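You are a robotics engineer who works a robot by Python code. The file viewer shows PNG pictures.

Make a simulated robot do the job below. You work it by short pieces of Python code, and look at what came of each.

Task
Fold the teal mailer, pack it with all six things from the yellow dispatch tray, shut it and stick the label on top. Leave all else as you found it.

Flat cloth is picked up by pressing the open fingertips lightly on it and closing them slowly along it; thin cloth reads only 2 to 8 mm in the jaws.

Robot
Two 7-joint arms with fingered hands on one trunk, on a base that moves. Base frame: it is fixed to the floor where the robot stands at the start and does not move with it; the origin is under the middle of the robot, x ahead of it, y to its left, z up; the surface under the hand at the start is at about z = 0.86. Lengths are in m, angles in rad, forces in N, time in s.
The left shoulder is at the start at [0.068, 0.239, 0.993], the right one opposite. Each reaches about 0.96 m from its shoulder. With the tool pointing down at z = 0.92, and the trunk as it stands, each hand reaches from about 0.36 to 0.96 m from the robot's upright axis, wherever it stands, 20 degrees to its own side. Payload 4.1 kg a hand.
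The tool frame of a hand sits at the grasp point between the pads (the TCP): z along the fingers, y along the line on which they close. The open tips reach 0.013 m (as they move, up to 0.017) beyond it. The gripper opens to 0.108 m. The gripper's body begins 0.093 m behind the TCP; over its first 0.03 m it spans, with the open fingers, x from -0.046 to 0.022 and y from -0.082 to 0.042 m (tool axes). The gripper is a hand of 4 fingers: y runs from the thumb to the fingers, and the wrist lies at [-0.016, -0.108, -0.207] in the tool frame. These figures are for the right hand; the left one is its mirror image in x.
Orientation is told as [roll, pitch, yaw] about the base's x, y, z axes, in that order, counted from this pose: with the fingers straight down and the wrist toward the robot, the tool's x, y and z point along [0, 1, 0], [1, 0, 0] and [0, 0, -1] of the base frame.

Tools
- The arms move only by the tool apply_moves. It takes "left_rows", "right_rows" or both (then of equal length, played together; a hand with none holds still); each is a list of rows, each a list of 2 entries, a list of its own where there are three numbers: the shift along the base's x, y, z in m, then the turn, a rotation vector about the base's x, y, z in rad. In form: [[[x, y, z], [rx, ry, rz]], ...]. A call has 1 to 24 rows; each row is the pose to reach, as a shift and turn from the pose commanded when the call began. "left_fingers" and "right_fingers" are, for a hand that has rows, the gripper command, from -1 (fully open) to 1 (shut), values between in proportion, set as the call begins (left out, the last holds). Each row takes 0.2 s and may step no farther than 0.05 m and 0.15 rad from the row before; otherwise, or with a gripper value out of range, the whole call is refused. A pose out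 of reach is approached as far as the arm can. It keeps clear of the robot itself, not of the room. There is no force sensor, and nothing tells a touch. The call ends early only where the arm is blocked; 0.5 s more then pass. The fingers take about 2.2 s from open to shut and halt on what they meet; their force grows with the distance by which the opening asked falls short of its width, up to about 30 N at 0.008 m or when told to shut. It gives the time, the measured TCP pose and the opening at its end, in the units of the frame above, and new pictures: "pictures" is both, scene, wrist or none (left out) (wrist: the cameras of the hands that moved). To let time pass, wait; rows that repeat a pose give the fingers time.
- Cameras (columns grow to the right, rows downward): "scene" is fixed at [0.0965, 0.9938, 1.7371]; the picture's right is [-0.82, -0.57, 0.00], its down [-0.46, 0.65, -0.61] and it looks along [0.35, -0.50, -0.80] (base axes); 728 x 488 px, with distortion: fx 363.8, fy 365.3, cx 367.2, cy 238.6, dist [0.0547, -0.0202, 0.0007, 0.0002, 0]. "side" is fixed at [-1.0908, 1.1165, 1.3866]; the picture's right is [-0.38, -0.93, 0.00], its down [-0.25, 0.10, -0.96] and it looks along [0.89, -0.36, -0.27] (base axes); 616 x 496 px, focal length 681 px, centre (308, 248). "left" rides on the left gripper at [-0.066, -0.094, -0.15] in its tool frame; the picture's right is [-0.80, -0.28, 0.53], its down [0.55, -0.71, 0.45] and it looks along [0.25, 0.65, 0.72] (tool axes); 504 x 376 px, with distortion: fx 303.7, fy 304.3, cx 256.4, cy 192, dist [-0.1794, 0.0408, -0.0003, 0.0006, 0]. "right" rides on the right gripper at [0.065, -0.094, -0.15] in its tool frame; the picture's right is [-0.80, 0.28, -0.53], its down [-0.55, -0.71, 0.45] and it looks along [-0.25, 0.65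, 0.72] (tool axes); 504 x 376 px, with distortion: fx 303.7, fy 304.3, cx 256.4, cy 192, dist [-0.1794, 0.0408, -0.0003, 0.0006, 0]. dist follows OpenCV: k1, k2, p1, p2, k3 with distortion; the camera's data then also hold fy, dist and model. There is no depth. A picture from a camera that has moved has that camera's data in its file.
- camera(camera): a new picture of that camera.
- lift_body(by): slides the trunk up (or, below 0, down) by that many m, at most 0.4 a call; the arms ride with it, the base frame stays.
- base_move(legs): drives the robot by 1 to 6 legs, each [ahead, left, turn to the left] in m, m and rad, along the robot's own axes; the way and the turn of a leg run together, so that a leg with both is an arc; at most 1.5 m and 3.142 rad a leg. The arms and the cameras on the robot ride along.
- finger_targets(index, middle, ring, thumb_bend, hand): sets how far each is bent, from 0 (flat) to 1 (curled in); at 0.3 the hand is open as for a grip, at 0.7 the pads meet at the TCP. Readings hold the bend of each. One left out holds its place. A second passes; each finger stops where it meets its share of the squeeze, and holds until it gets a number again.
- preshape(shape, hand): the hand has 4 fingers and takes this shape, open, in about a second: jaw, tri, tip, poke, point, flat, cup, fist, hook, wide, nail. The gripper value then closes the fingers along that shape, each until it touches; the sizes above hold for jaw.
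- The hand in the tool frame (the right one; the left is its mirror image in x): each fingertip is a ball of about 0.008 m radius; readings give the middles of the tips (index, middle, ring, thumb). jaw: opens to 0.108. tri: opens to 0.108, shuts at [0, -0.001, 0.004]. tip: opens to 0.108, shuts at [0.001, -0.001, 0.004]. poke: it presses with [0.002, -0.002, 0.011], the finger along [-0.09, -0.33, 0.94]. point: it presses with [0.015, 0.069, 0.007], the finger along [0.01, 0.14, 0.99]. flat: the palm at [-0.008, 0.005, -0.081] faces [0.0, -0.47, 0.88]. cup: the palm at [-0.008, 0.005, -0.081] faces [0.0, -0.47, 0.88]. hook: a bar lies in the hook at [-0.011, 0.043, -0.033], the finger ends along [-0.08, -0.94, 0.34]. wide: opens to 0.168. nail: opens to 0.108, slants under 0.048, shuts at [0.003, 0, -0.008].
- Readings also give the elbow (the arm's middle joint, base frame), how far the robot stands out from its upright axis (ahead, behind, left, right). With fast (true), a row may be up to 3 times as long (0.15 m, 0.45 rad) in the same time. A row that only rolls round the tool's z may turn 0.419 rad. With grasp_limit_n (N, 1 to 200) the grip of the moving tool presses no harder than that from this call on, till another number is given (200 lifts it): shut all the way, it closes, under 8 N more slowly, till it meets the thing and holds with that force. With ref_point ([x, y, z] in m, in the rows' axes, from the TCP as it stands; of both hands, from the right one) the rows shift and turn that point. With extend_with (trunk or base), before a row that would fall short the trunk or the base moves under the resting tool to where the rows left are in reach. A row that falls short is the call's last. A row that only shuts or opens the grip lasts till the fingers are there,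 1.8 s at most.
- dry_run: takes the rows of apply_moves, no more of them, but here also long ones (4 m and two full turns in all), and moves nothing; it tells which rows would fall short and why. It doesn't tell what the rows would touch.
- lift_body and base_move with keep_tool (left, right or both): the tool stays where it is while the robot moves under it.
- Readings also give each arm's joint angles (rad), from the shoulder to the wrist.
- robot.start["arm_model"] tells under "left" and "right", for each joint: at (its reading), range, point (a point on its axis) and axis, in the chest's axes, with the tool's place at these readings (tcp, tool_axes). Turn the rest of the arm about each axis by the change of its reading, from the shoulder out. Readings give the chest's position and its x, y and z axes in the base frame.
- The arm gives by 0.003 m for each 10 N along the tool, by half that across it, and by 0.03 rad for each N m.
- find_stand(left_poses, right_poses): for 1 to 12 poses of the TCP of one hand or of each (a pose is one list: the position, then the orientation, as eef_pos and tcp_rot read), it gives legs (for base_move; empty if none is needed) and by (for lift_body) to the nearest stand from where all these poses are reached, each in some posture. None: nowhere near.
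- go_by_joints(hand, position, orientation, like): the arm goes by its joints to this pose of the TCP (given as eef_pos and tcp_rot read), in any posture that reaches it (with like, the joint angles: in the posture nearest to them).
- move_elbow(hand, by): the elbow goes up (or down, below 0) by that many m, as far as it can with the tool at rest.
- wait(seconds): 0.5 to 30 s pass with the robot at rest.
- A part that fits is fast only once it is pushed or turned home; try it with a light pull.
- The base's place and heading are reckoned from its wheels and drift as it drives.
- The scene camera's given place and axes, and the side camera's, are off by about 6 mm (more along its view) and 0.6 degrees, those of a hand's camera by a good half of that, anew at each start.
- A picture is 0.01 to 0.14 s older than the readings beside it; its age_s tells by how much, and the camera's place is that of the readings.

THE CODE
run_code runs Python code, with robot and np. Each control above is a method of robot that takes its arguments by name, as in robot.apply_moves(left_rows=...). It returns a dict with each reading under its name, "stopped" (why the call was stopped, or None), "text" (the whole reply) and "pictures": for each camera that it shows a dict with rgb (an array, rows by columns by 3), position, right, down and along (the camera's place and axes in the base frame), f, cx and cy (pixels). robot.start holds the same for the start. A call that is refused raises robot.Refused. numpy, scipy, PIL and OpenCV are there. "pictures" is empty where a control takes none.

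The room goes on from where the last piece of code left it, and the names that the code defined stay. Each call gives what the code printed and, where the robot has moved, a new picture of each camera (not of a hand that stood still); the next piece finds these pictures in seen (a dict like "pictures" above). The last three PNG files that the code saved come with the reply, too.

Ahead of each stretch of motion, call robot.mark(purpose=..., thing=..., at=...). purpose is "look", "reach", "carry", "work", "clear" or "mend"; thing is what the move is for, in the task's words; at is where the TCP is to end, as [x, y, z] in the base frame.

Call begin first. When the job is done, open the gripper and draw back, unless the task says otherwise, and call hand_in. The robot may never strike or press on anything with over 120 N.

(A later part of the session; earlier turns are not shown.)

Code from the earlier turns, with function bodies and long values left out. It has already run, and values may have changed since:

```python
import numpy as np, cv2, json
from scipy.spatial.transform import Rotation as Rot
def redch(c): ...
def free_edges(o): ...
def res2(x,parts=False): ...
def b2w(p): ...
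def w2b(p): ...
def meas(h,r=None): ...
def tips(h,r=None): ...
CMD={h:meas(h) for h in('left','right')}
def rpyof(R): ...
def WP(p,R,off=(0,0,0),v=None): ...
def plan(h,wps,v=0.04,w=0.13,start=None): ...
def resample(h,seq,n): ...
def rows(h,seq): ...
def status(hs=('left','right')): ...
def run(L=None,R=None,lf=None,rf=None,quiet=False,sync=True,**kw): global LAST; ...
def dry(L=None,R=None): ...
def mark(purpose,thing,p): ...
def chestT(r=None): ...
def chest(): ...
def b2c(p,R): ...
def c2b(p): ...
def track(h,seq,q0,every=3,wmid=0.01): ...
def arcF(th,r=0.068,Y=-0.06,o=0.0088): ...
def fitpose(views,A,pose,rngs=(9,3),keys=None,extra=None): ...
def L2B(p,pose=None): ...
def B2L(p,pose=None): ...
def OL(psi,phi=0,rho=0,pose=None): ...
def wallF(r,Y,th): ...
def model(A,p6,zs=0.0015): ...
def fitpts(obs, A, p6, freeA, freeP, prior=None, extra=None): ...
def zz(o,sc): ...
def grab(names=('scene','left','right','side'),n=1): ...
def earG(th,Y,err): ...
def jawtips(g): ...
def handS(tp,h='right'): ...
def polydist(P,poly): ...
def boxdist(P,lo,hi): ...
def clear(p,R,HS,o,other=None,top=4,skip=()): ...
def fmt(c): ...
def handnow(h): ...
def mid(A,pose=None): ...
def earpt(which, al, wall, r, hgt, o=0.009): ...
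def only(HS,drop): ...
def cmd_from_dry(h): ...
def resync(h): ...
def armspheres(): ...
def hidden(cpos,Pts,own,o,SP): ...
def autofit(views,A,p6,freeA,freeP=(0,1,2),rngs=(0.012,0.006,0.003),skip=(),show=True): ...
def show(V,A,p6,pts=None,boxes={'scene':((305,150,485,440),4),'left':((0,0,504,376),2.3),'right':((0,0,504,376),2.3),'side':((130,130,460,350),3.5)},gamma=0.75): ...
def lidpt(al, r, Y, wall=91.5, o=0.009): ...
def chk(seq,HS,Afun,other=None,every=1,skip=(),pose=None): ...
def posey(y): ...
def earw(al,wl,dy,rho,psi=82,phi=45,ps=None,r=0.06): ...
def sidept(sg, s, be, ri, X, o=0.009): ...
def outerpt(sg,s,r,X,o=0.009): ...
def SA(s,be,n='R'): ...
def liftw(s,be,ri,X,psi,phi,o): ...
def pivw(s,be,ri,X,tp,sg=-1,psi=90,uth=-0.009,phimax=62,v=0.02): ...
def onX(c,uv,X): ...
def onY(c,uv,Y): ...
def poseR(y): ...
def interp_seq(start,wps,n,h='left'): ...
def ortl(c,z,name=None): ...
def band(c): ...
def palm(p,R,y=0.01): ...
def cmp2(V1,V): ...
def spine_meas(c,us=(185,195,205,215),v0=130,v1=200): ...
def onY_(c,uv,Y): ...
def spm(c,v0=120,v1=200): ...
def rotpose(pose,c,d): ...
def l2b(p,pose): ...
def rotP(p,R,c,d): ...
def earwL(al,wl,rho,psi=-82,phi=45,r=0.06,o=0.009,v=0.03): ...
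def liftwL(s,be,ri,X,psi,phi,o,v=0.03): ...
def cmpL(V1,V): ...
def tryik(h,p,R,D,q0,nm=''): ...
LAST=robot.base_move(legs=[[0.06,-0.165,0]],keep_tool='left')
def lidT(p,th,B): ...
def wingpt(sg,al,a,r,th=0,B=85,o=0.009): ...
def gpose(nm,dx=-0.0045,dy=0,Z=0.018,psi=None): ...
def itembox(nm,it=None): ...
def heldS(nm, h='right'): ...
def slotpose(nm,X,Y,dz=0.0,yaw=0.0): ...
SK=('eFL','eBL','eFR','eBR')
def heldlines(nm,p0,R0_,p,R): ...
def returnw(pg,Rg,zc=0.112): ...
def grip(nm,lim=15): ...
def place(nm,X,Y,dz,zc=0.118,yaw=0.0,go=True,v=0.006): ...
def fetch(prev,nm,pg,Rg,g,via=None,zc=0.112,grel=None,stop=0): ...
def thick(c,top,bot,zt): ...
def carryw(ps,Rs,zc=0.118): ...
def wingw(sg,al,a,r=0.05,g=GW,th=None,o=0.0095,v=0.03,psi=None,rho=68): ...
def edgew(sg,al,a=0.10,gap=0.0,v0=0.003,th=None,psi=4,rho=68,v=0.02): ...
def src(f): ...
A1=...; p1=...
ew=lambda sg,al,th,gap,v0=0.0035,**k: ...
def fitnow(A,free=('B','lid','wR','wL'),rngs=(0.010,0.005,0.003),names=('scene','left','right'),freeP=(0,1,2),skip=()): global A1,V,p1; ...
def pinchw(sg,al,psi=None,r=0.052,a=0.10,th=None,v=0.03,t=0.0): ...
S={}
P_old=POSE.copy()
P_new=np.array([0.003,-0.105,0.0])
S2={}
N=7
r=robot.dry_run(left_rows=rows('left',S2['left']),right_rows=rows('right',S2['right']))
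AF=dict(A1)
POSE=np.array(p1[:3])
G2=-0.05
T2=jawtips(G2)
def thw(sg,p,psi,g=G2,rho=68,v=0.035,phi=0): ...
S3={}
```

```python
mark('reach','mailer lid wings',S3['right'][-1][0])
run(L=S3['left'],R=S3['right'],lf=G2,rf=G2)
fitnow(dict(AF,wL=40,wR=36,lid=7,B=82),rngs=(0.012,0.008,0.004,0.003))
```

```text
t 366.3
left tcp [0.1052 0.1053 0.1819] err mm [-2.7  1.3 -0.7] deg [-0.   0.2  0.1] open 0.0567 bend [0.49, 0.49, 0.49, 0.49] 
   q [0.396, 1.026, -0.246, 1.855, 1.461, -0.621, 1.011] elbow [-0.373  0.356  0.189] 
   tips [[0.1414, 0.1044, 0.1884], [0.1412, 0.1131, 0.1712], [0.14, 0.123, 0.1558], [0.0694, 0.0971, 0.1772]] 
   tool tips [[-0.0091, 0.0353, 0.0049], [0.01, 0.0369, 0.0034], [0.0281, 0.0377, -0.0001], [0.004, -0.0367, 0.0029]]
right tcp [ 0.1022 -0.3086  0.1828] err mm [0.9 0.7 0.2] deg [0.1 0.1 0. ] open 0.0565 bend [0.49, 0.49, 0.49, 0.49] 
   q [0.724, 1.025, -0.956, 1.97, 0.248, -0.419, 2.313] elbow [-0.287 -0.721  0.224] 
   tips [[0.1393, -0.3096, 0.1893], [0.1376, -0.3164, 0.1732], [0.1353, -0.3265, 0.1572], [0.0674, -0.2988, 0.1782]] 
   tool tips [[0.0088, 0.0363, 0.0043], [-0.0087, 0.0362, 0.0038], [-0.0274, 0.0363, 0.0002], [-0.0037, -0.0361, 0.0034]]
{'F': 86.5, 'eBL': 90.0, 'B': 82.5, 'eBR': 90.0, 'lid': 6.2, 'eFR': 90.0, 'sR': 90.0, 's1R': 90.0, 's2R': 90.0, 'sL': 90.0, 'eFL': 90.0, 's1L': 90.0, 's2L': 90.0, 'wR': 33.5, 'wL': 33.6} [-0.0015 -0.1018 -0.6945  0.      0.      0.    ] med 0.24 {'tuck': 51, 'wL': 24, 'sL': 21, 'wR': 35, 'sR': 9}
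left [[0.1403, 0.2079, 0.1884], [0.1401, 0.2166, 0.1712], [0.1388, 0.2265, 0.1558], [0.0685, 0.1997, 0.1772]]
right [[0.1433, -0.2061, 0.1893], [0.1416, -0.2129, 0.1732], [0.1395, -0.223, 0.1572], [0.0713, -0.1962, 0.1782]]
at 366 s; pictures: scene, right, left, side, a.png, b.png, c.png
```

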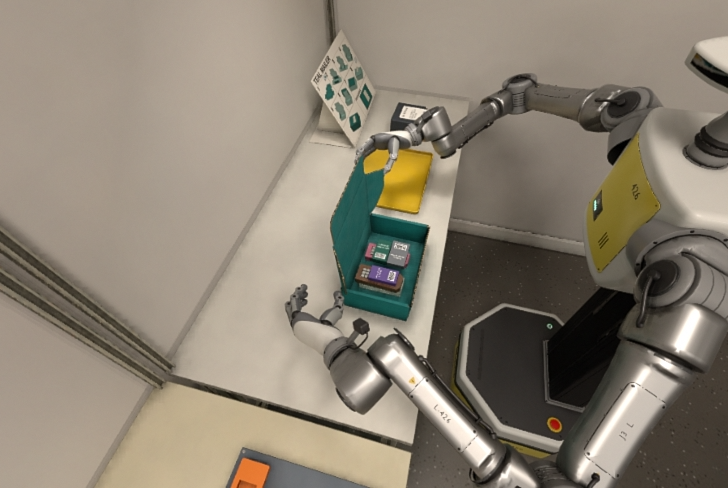

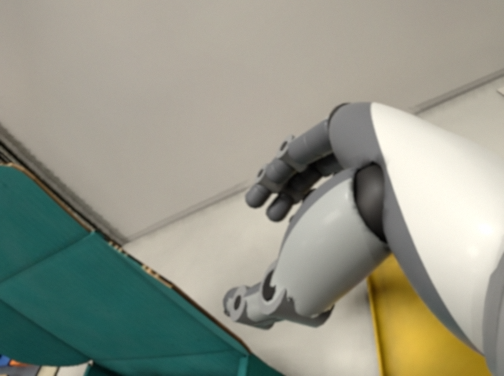

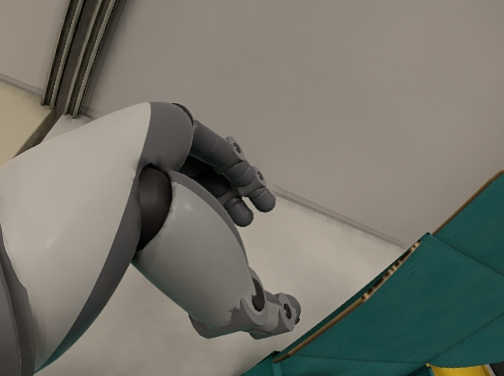

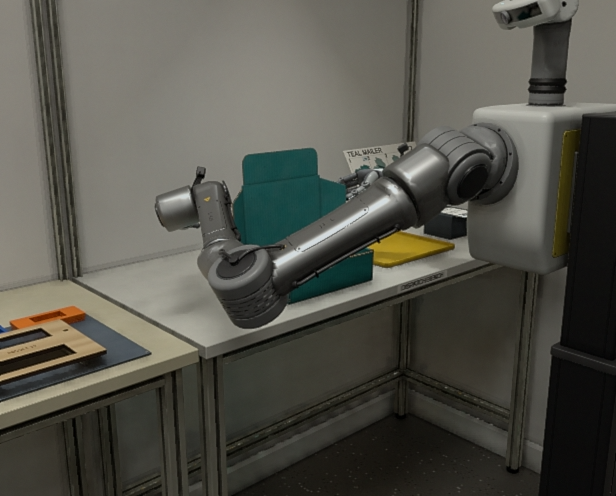

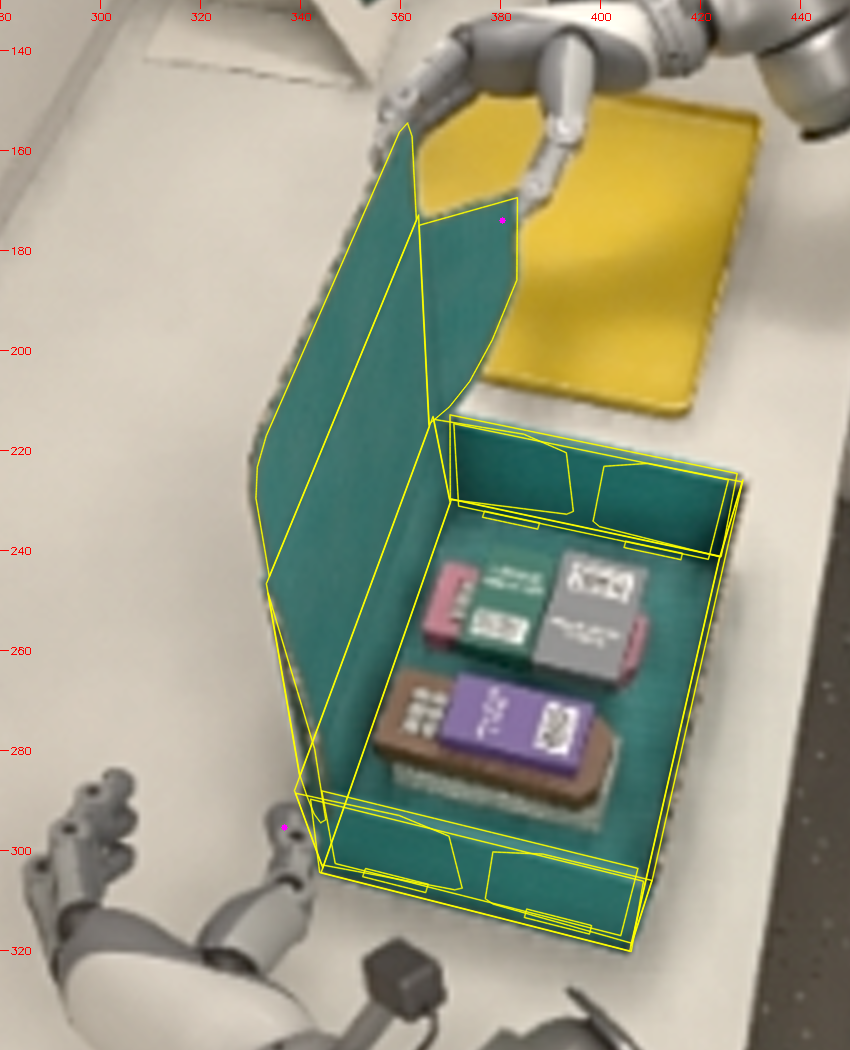

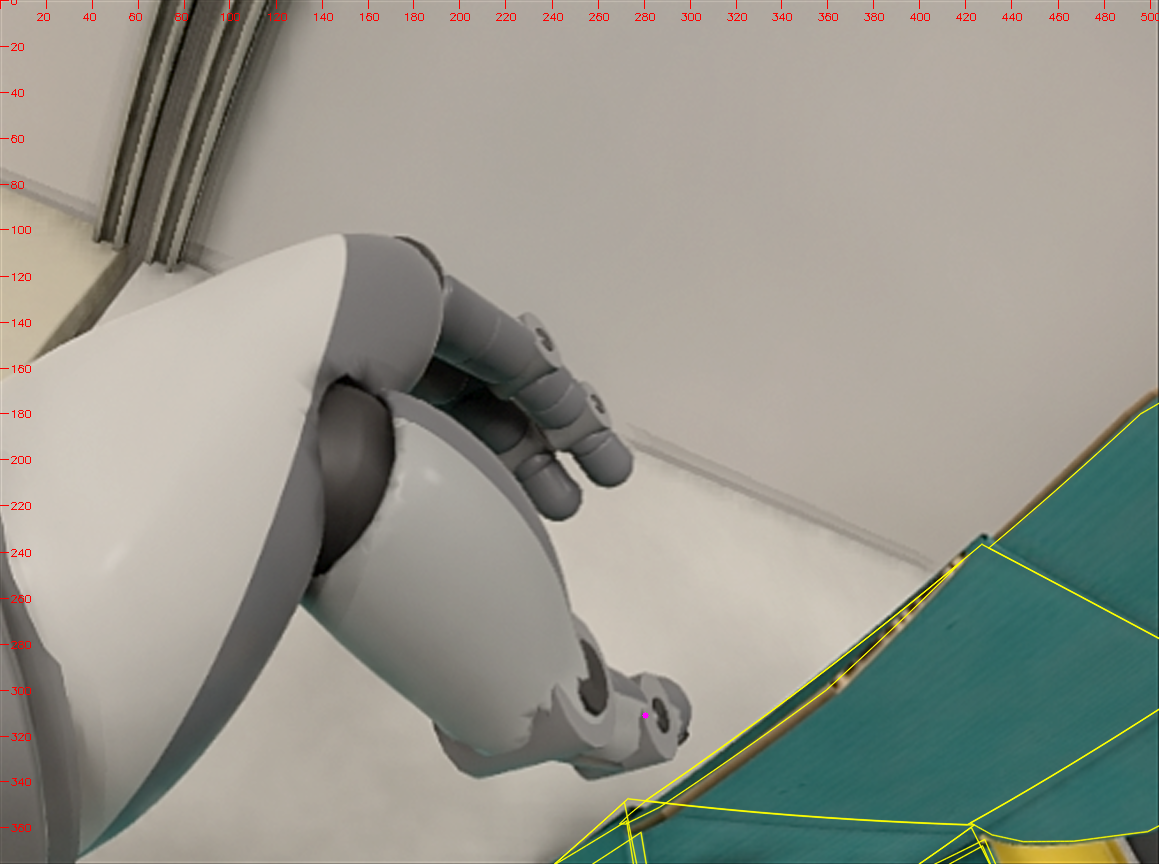

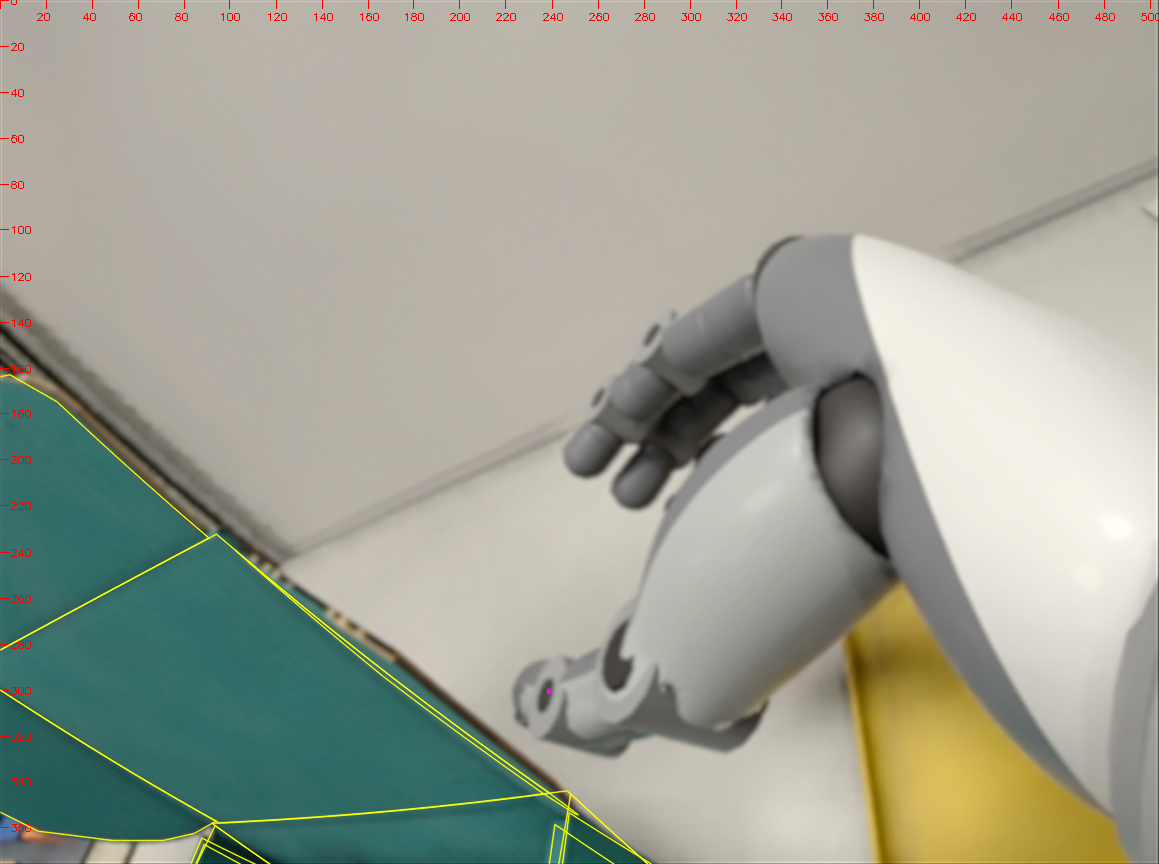

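```python
AF=dict(A1); POSE=np.array(p1[:3])
S4={}
for sg,h in((1,'left'),(-1,'right')):
    w=[wingw(sg,al,0.10,r,g=G2,o=0.0100,psi=ps,v=0.016) for al,r,ps in((33,0.062,12),(45,0.060,12),(58,0.058,11),(72,0.056,11),(86,0.054,10),(100,0.0525,10),(115,0.051,10))]
    S4[h]=plan(h,w); HS=handS(T2,h); print(h,len(S4[h]))
    for (p,R),al in zip(S4[h][-7:],(33,45,58,72,86,100,115)):
        print(al,B2L(p+R@(T2[3]*([-1,1,1] if sg>0 else [1,1,1]))).round(3),fmt(clear(p,R,HS,mid(dict(AF,wL=al,wR=al)),top=3,skip=SK)))
mark('work','mailer lid wings',S4['right'][-1][0])
run(L=S4['left'],R=S4['right'])
fitnow(dict(AF,wL=113,wR=113),rngs=(0.012,0.008,0.004,0.003))
```

```text
left 8
33 [0.071 0.178 0.179] wL/thT:1 lid/thT:54 tuck/thT:83
45 [0.061 0.17  0.179] wL/thT:1 lid/thT:52 tuck/idxT:80
58 [0.053 0.16  0.179] wL/thT:1 lid/idxT:46 tuck/idxT:69
72 [0.047 0.148 0.179] wL/thT:1 lid/idxT:32 tuck/idxT:59
86 [0.044 0.135 0.18 ] wL/thT:1 lid/idxT:19 tuck/idxT:51
100 [0.043 0.122 0.18 ] wL/thT:1 lid/idxT:11 tuck/idxM:46
115 [0.046 0.109 0.179] wL/thT:1 lid/midT:12 tuck/idxM:43
right 8
33 [ 0.071 -0.178  0.179] wR/thT:1 lid/thT:54 tuck/thT:83
45 [ 0.061 -0.17   0.179] wR/thT:1 lid/thT:52 tuck/idxT:80
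58 [ 0.053 -0.16   0.179] wR/thT:1 lid/idxT:46 tuck/idxT:69
72 [ 0.047 -0.148  0.179] wR/thT:1 lid/idxT:32 tuck/idxT:59
86 [ 0.044 -0.135  0.18 ] wR/thT:1 lid/idxT:19 tuck/idxT:51
100 [ 0.043 -0.122  0.18 ] wR/thT:1 lid/idxT:11 tuck/idxM:46
115 [ 0.046 -0.109  0.179] wR/thT:1 lid/midT:12 tuck/idxM:43
t 368.3
left tcp [0.0802 0.0141 0.1855] err mm [-1.2  0.9  1.4] deg [0.1 0.4 0.1] open 0.0572 bend [0.49, 0.49, 0.49, 0.48] 
   q [0.393, 0.904, -0.319, 2.035, 1.082, -0.667, 1.319] elbow [-0.363  0.324  0.15 ] 
   tips [[0.1163, 0.012, 0.1918], [0.1164, 0.0207, 0.1747], [0.1154, 0.0308, 0.1592], [0.0441, 0.0069, 0.1809]] 
   tool tips [[-0.0091, 0.0353, 0.0049], [0.01, 0.0369, 0.0034], [0.0281, 0.0377, -0.0001], [0.004, -0.0367, 0.0029]]
right tcp [ 0.0776 -0.2198  0.1836] err mm [-0.9 -1.  -0.5] deg [-0.2  0.1  0.1] open 0.0574 bend [0.49, 0.49, 0.49, 0.48] 
   q [0.771, 0.859, -1.0, 2.018, 0.176, -0.592, 2.321] elbow [-0.253 -0.674  0.197] 
   tips [[0.1146, -0.2193, 0.1901], [0.1132, -0.2262, 0.1741], [0.1114, -0.2364, 0.1581], [0.0403, -0.2119, 0.1793]] 
   tool tips [[0.0088, 0.0363, 0.0043], [-0.0087, 0.0362, 0.0038], [-0.0274, 0.0363, 0.0002], [-0.0037, -0.0381, 0.0025]]
{'F': 86.5, 'eBL': 90.0, 'B': 81.6, 'eBR': 90.0, 'lid': 6.7, 'eFR': 90.0, 'sR': 90.0, 's1R': 90.0, 's2R': 90.0, 'sL': 90.0, 'eFL': 90.0, 's1L': 90.0, 's2L': 90.0, 'wR': 113.8, 'wL': 117.3} [-0.0036 -0.0988 -1.3984  0.      0.      0.    ] med 0.26 {'tuck': 87, 'wL': 49, 'sL': 11, 'wR': 62, 'sR': 13}
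left [[0.1172, 0.1137, 0.1918], [0.117, 0.1224, 0.1747], [0.1158, 0.1324, 0.1592], [0.0451, 0.1068, 0.1809]]
right [[0.1211, -0.1176, 0.1901], [0.1198, -0.1245, 0.1741], [0.1183, -0.1348, 0.1581], [0.0466, -0.1121, 0.1793]]
at 368 s; pictures: scene, right, left, side, a.png, b.png, c.png
```

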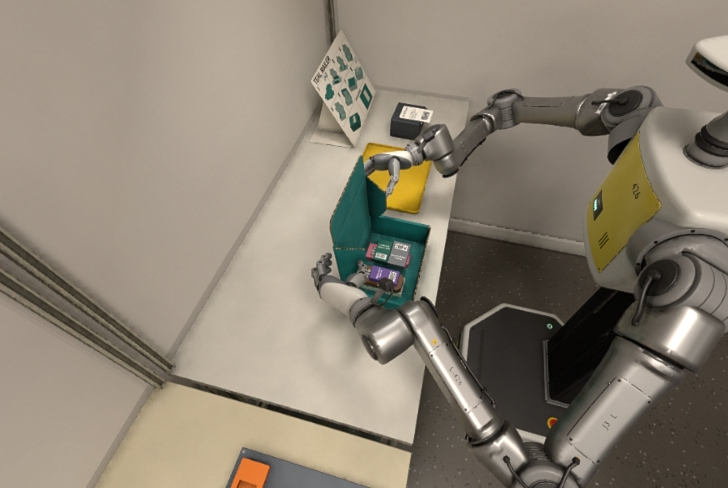

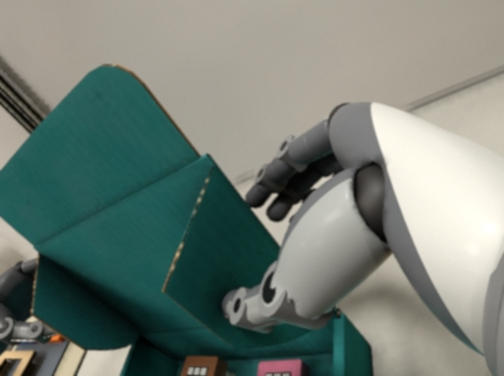

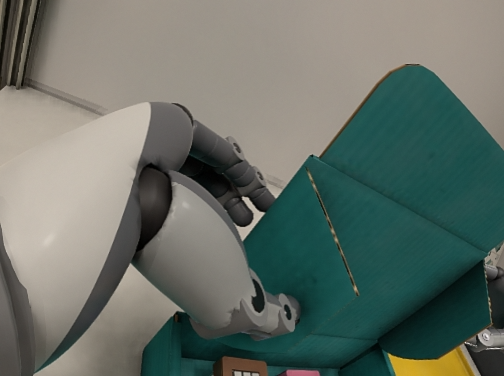

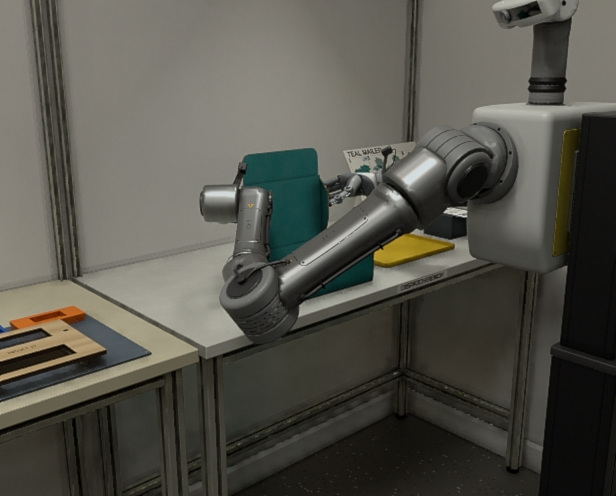

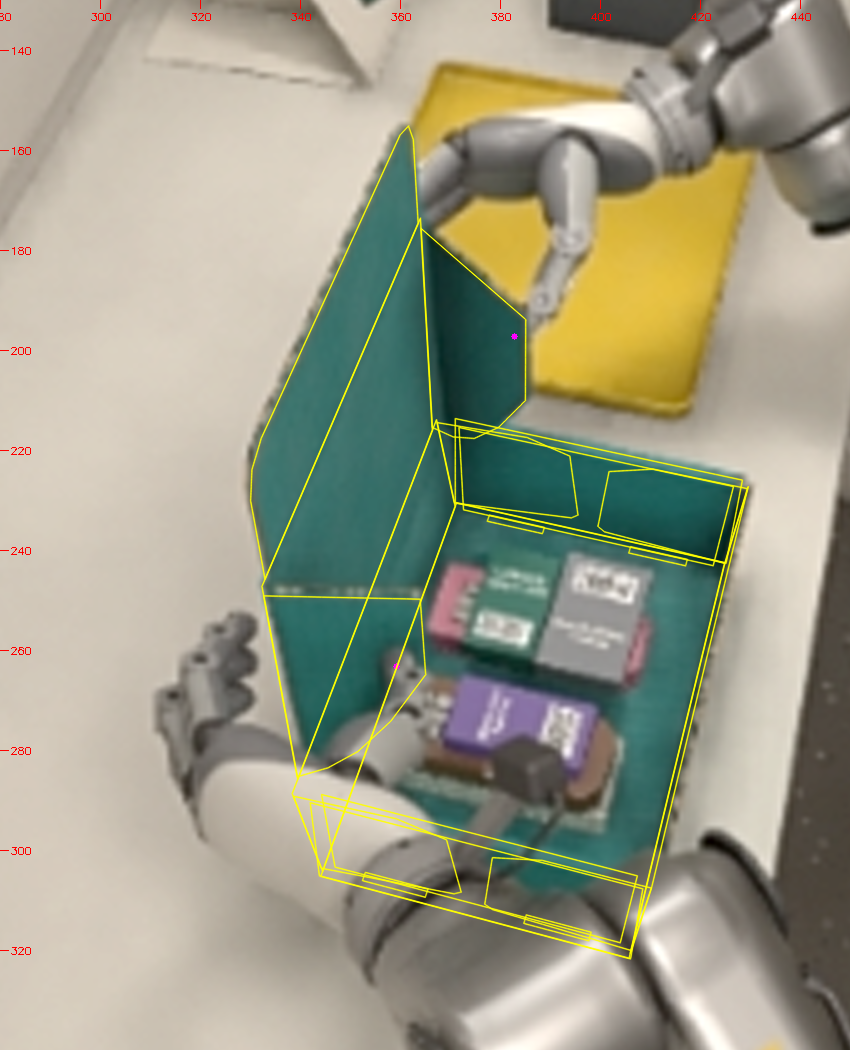

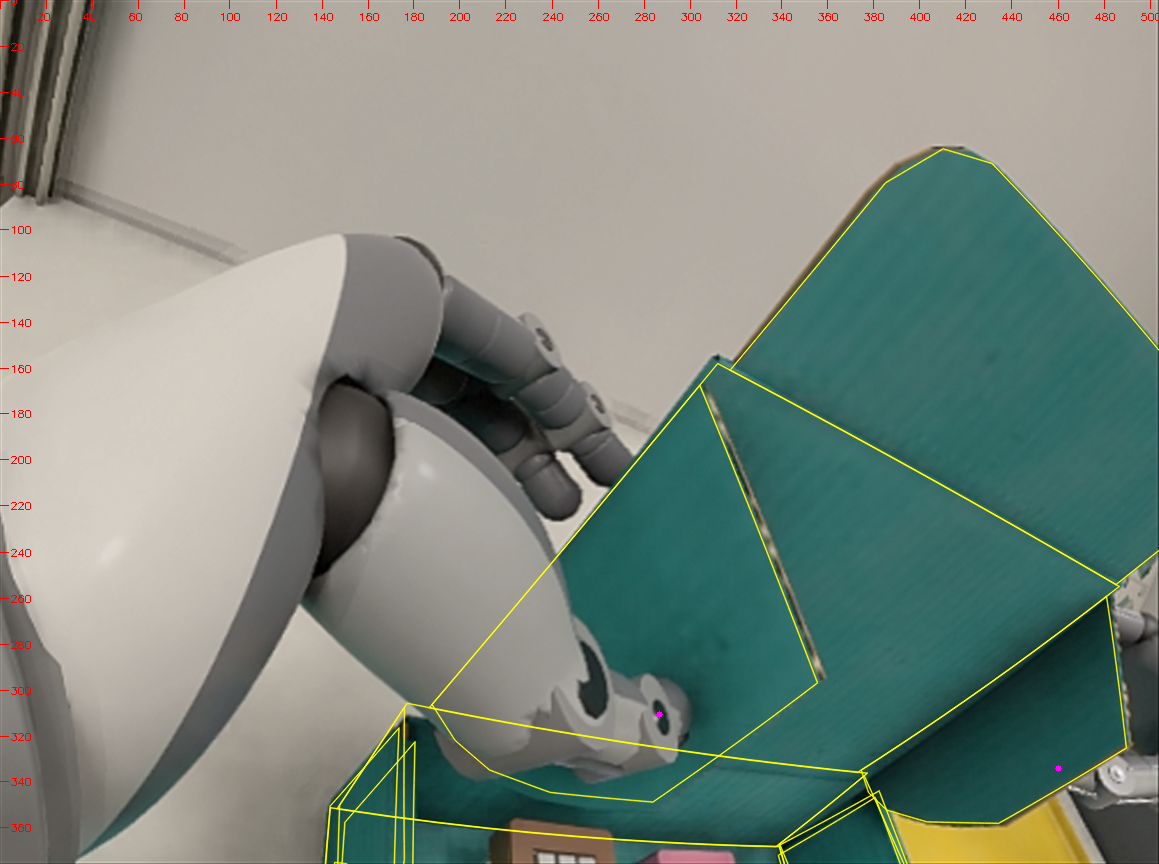

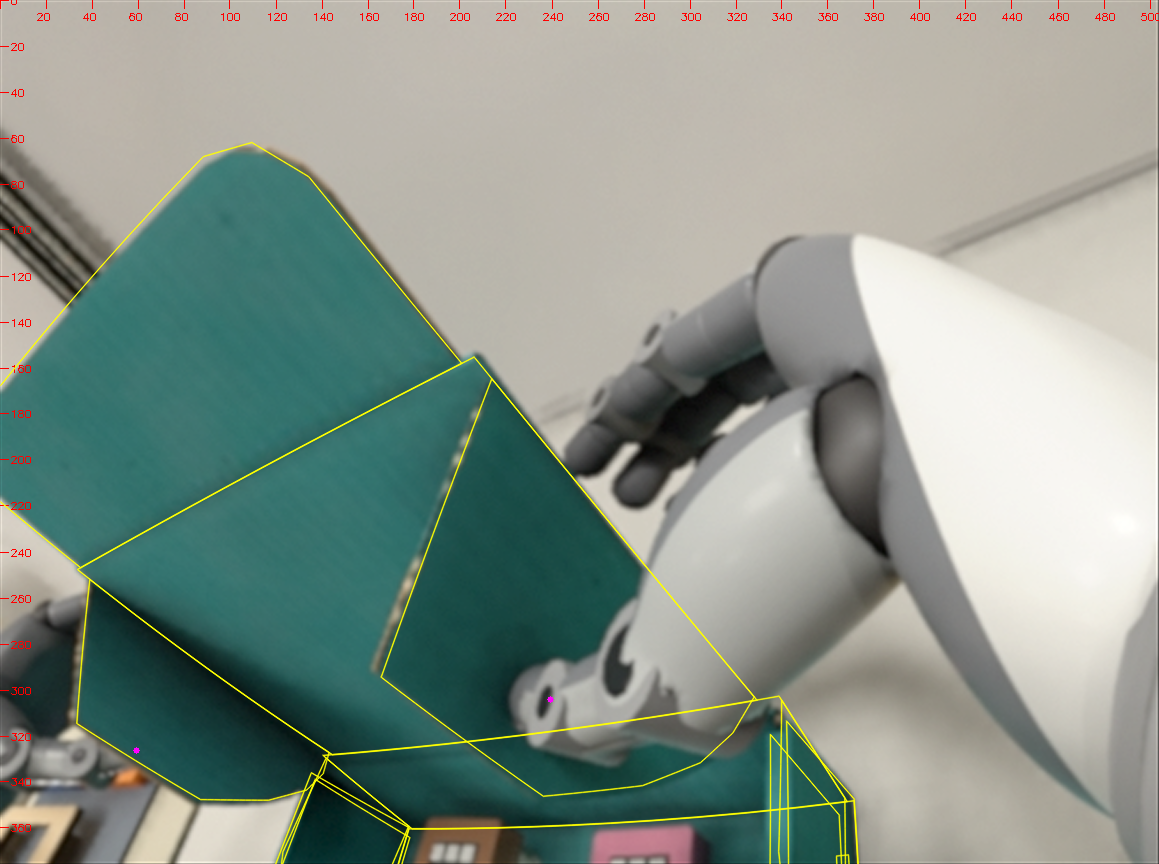

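```python
AF=dict(A1); POSE=np.array([-0.003,-0.1003,-1.1])
S5={}
st=((126,0.050,0.08),(137,0.049,0.26),(148,0.048,0.44),(159,0.047,0.61),(167,0.046,0.74),(168,0.046,0.75),(168,0.046,0.75))
for sg,h in((1,'left'),(-1,'right')):
    s=[]
    for al,r,g in st:
        w=wingw(sg,al,0.10,r,g=g,o=0.0100,psi=10); s.append((w[0]-w[1]@w[2],w[1]))
        if sg>0:
            HS=handS(jawtips(g),h); p,R=s[-1]
            print(al,B2L(p).round(3),[B2L(p+R@(t*[-1,1,1])).round(3).tolist() for t in jawtips(g)[[0,3]]],fmt(clear(p,R,HS,mid(dict(AF,wL=al,wR=al)),top=3,skip=SK)))
    S5[h]=s
mark('work','mailer lid wings',S5['right'][-1][0])
run(L=S5['left'],R=S5['right'],lf=0.75,rf=0.75,grasp_limit_n=12)
fitnow(dict(AF,wL=165,wR=165),rngs=(0.008,0.004,0.003))
```

```text
126 [0.084 0.107 0.184] [[0.117, 0.106, 0.189], [0.052, 0.1, 0.18]] wL/thT:1 lid/ringT:9 tuck/idxM:39
137 [0.085 0.099 0.183] [[0.113, 0.097, 0.189], [0.058, 0.092, 0.179]] wL/thT:1 lid/ringT:5 tuck/idxP:34
148 [0.087 0.092 0.182] [[0.111, 0.089, 0.188], [0.065, 0.086, 0.179]] wL/thT:1 lid/ringT:2 tuck/idxP:31
159 [0.09  0.086 0.181] [[0.11, 0.083, 0.187], [0.072, 0.081, 0.179]] lid/ringT:1 wL/thT:1 tuck/idxP:29
167 [0.093 0.084 0.18 ] [[0.109, 0.079, 0.187], [0.078, 0.078, 0.179]] lid/ringT:-0 wL/thT:1 tuck/idxP:29
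168 [0.094 0.083 0.18 ] [[0.109, 0.079, 0.187], [0.079, 0.078, 0.179]] lid/ringT:0 wL/thT:1 tuck/idxP:29
168 [0.094 0.083 0.18 ] [[0.109, 0.079, 0.187], [0.079, 0.078, 0.179]] lid/ringT:0 wL/thT:1 tuck/idxP:29
t 370.9
left tcp [ 0.092  -0.0182  0.1805] err mm [-0.4  0.5  0.5] deg [0.2 0.3 0. ] open 0.0159 bend [0.69, 0.67, 0.65, 0.63] 
   q [0.442, 0.829, -0.365, 2.011, 0.998, -0.695, 1.354] elbow [-0.341  0.306  0.134] 
   tips [[0.1034, -0.0228, 0.1882], [0.1038, -0.0153, 0.1703], [0.1052, -0.0056, 0.1548], [0.0797, -0.0218, 0.18]] 
   tool tips [[-0.0096, 0.0105, 0.0029], [0.0098, 0.0122, 0.0029], [0.0276, 0.0151, 0.0001], [-0.0001, -0.0127, 0.0018]]
right tcp [ 0.0889 -0.1857  0.1784] err mm [-0.3 -0.2 -1.6] deg [-0.2  0.2  0. ] open 0.0123 bend [0.69, 0.68, 0.64, 0.64] 
   q [0.806, 0.764, -1.018, 1.958, 0.152, -0.639, 2.325] elbow [-0.233 -0.641  0.184] 
   tips [[0.0998, -0.1806, 0.184], [0.0989, -0.1879, 0.1673], [0.104, -0.199, 0.1525], [0.0747, -0.1811, 0.1779]] 
   tool tips [[0.0079, 0.0097, 0.0044], [-0.0103, 0.0103, 0.004], [-0.0278, 0.0174, 0.0004], [0.0002, -0.0148, 0.0019]]
{'F': 86.5, 'eBL': 90.0, 'B': 87.3, 'eBR': 90.0, 'lid': -1.5, 'eFR': 90.0, 'sR': 90.0, 's1R': 90.0, 's2R': 90.0, 'sL': 90.0, 'eFL': 90.0, 's1L': 90.0, 's2L': 90.0, 'wR': 168.7, 'wL': 171.4} [-0.0027 -0.099  -0.9917  0.      0.      0.    ] med 0.38 {'tuck': 84, 'wL': 39, 'sL': 10, 'wR': 35, 'sR': 12}
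left [[0.1047, 0.078, 0.1882], [0.105, 0.0855, 0.1703], [0.1062, 0.0952, 0.1548], [0.081, 0.0786, 0.18]]
right [[0.1038, -0.0799, 0.184], [0.1031, -0.0872, 0.1673], [0.1083, -0.0982, 0.1525], [0.0788, -0.0808, 0.1779]]
at 371 s; pictures: scene, right, left, side, a.png, b.png, c.png
```

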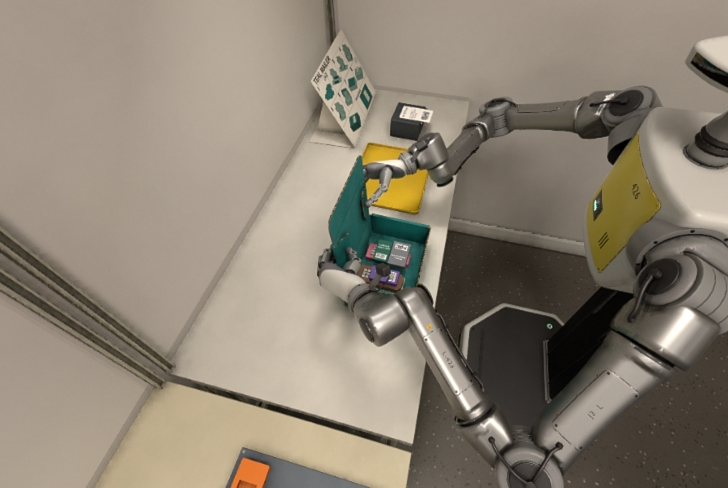

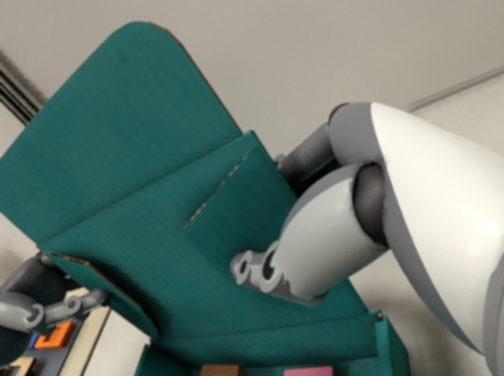

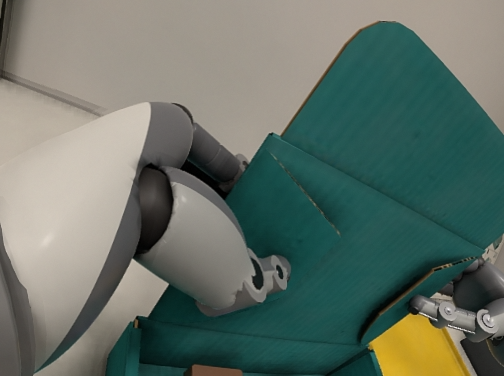

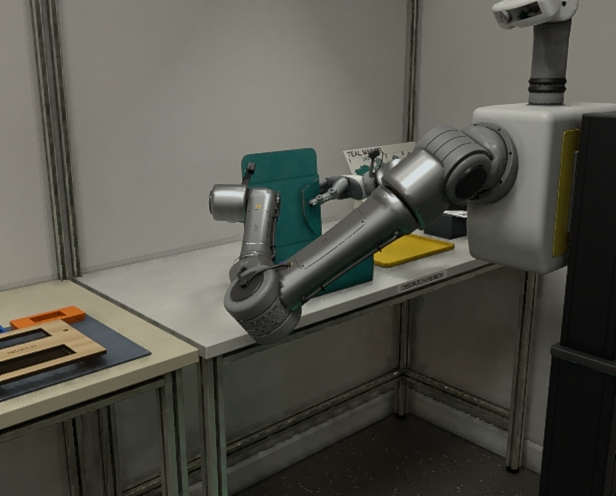

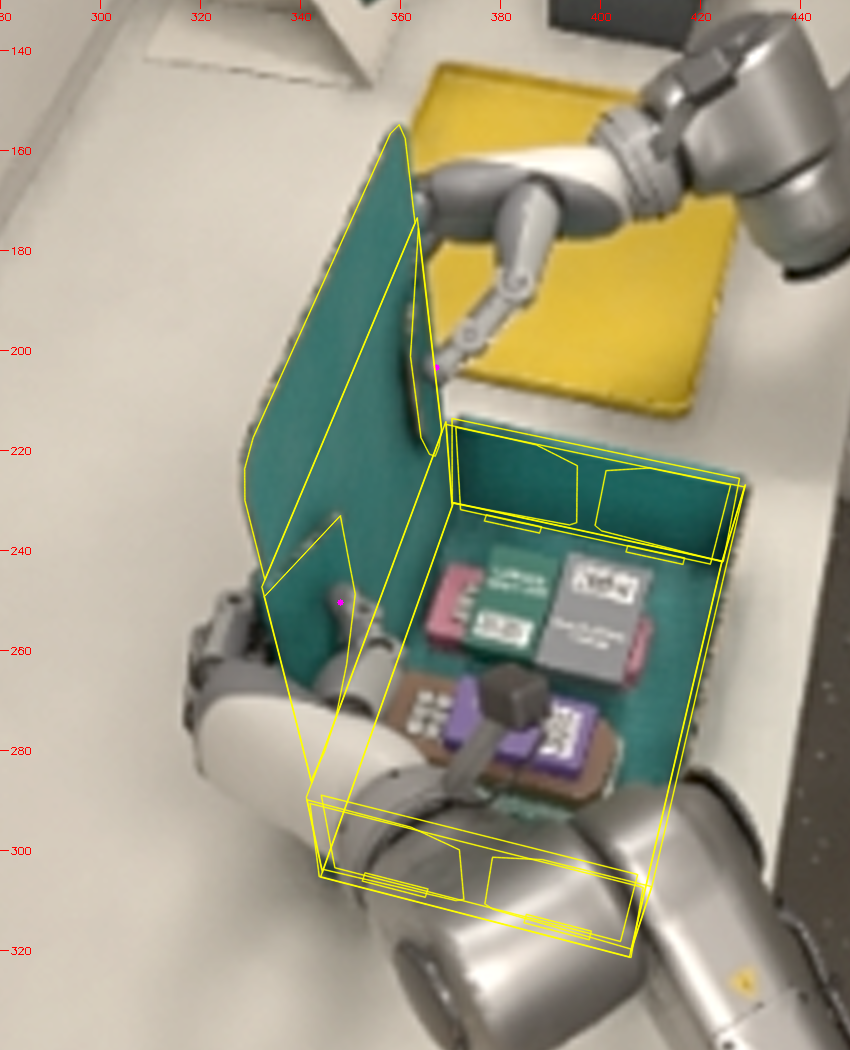

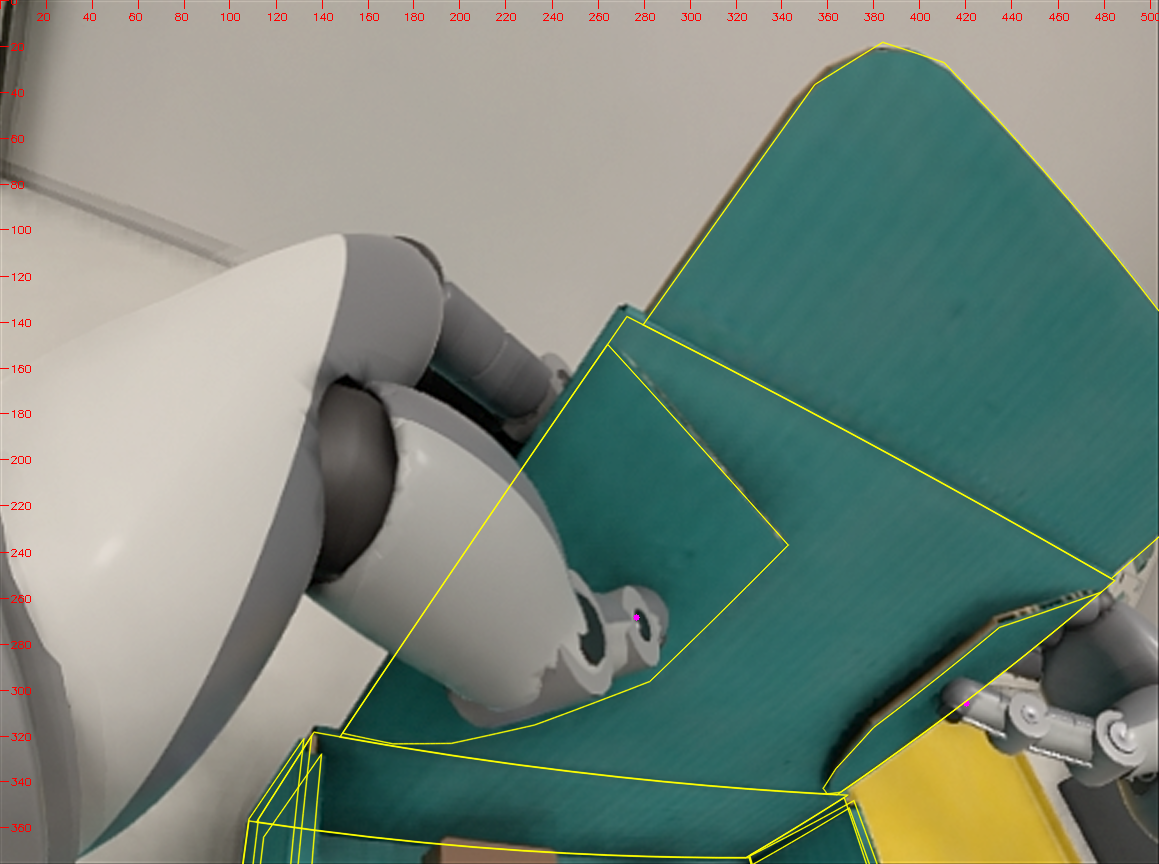

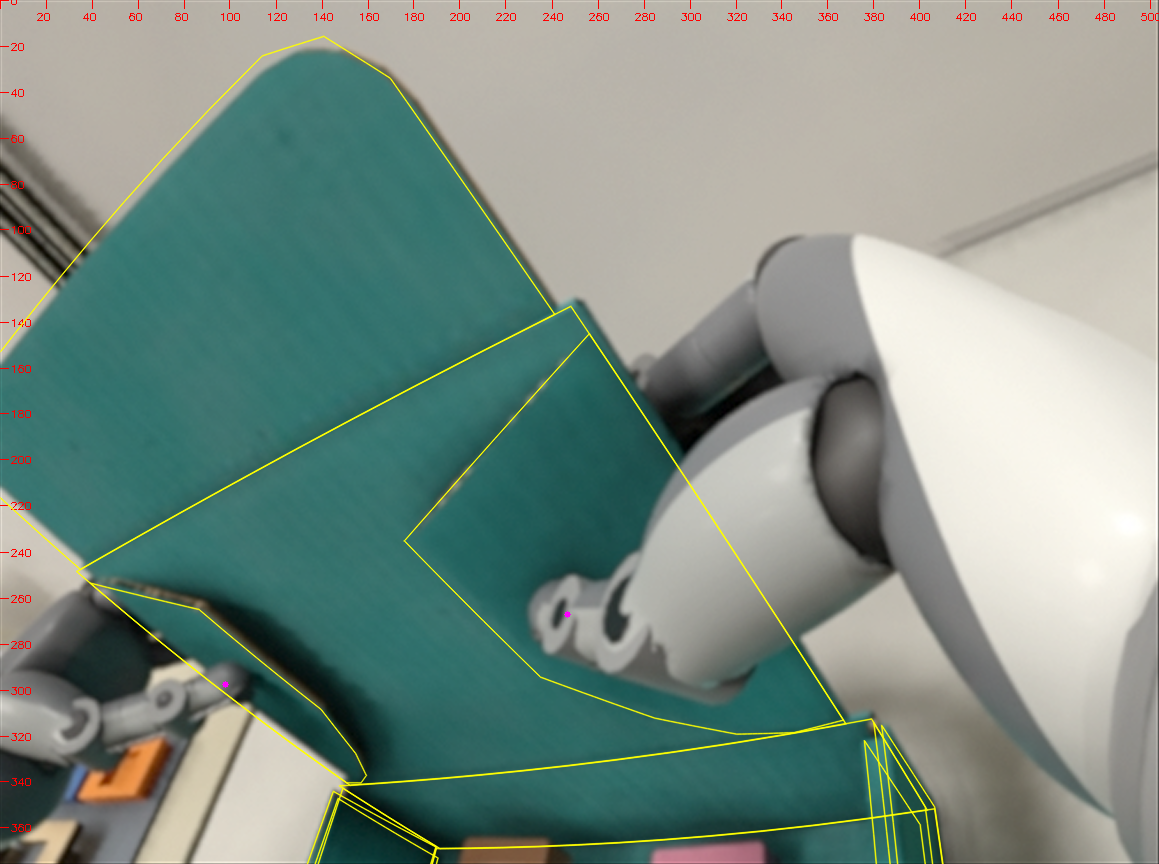

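```python
S6={}
st=((168,0.046,0.72),(161,0.047,0.60),(150,0.048,0.44),(138,0.049,0.27),(124,0.050,0.10),(106,0.052,G2),(86,0.054,G2),(68,0.054,G2))
for sg,h in((1,'left'),(-1,'right')):
    s=[]
    for al,r,g in st:
        w=wingw(sg,al,0.10 if al>100 else (0.10 if al>80 else 0.10-sg*0.008),r,g=g,o=0.0100,psi=10 if al>80 else 6); s.append((w[0]-w[1]@w[2],w[1]))
    S6[h]=s
mark('clear','mailer lid wings',S6['right'][-1][0])
run(L=S6['left'],R=S6['right'],lf=G2,rf=G2,grasp_limit_n=200)
fitnow(dict(AF,wL=89,wR=89),rngs=(0.010,0.006,0.004,0.003))
```

```text
t 375.8
left tcp [0.0891 0.0524 0.175 ] err mm [ 1.7 -1.1 -1.1] deg [ 0.   0.3 -0.1] open 0.0574 bend [0.48, 0.49, 0.49, 0.49] 
   q [0.424, 1.004, -0.312, 1.906, 1.482, -0.627, 0.986] elbow [-0.361  0.349  0.183] 
   tips [[0.1251, 0.0476, 0.1805], [0.1256, 0.0544, 0.1641], [0.1243, 0.0661, 0.1486], [0.0523, 0.0482, 0.1707]] 
   tool tips [[-0.0082, 0.0354, 0.0051], [0.0095, 0.0366, 0.0051], [0.0283, 0.0363, 0.0], [0.0037, -0.037, 0.0027]]
right tcp [ 0.0848 -0.257   0.1932] err mm [2.9 0.5 1.1] deg [-0.3  0.1 -0.2] open 0.0569 bend [0.49, 0.49, 0.49, 0.49] 
   q [0.801, 0.981, -1.016, 2.002, 0.304, -0.435, 2.267] elbow [-0.262 -0.703  0.233] 
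   tips [[0.1216, -0.2539, 0.2001], [0.1201, -0.2612, 0.1841], [0.119, -0.2713, 0.168], [0.0477, -0.2514, 0.1887]] 
   tool tips [[0.0094, 0.0361, 0.0045], [-0.0083, 0.0355, 0.0037], [-0.027, 0.0357, 0.0004], [-0.0039, -0.0375, 0.0025]]
{'F': 86.5, 'eBL': 90.0, 'B': 81.1, 'eBR': 90.0, 'lid': 5.3, 'eFR': 90.0, 'sR': 90.0, 's1R': 90.0, 's2R': 90.0, 'sL': 90.0, 'eFL': 90.0, 's1L': 90.0, 's2L': 90.0, 'wR': 89.5, 'wL': 90.2} [-0.0004 -0.1009 -0.3644  0.      0.      0.    ] med 0.27 {'tuck': 85, 'wL': 64, 'sL': 15, 'wR': 61, 'sR': 14}
left [[0.1245, 0.1493, 0.1805], [0.125, 0.1561, 0.1641], [0.1236, 0.1678, 0.1486], [0.0517, 0.1495, 0.1707]]
right [[0.123, -0.1522, 0.2001], [0.1215, -0.1595, 0.1841], [0.1204, -0.1696, 0.168], [0.0491, -0.1502, 0.1887]]
at 376 s; pictures: scene, right, left, side, a.png, b.png, c.png
```

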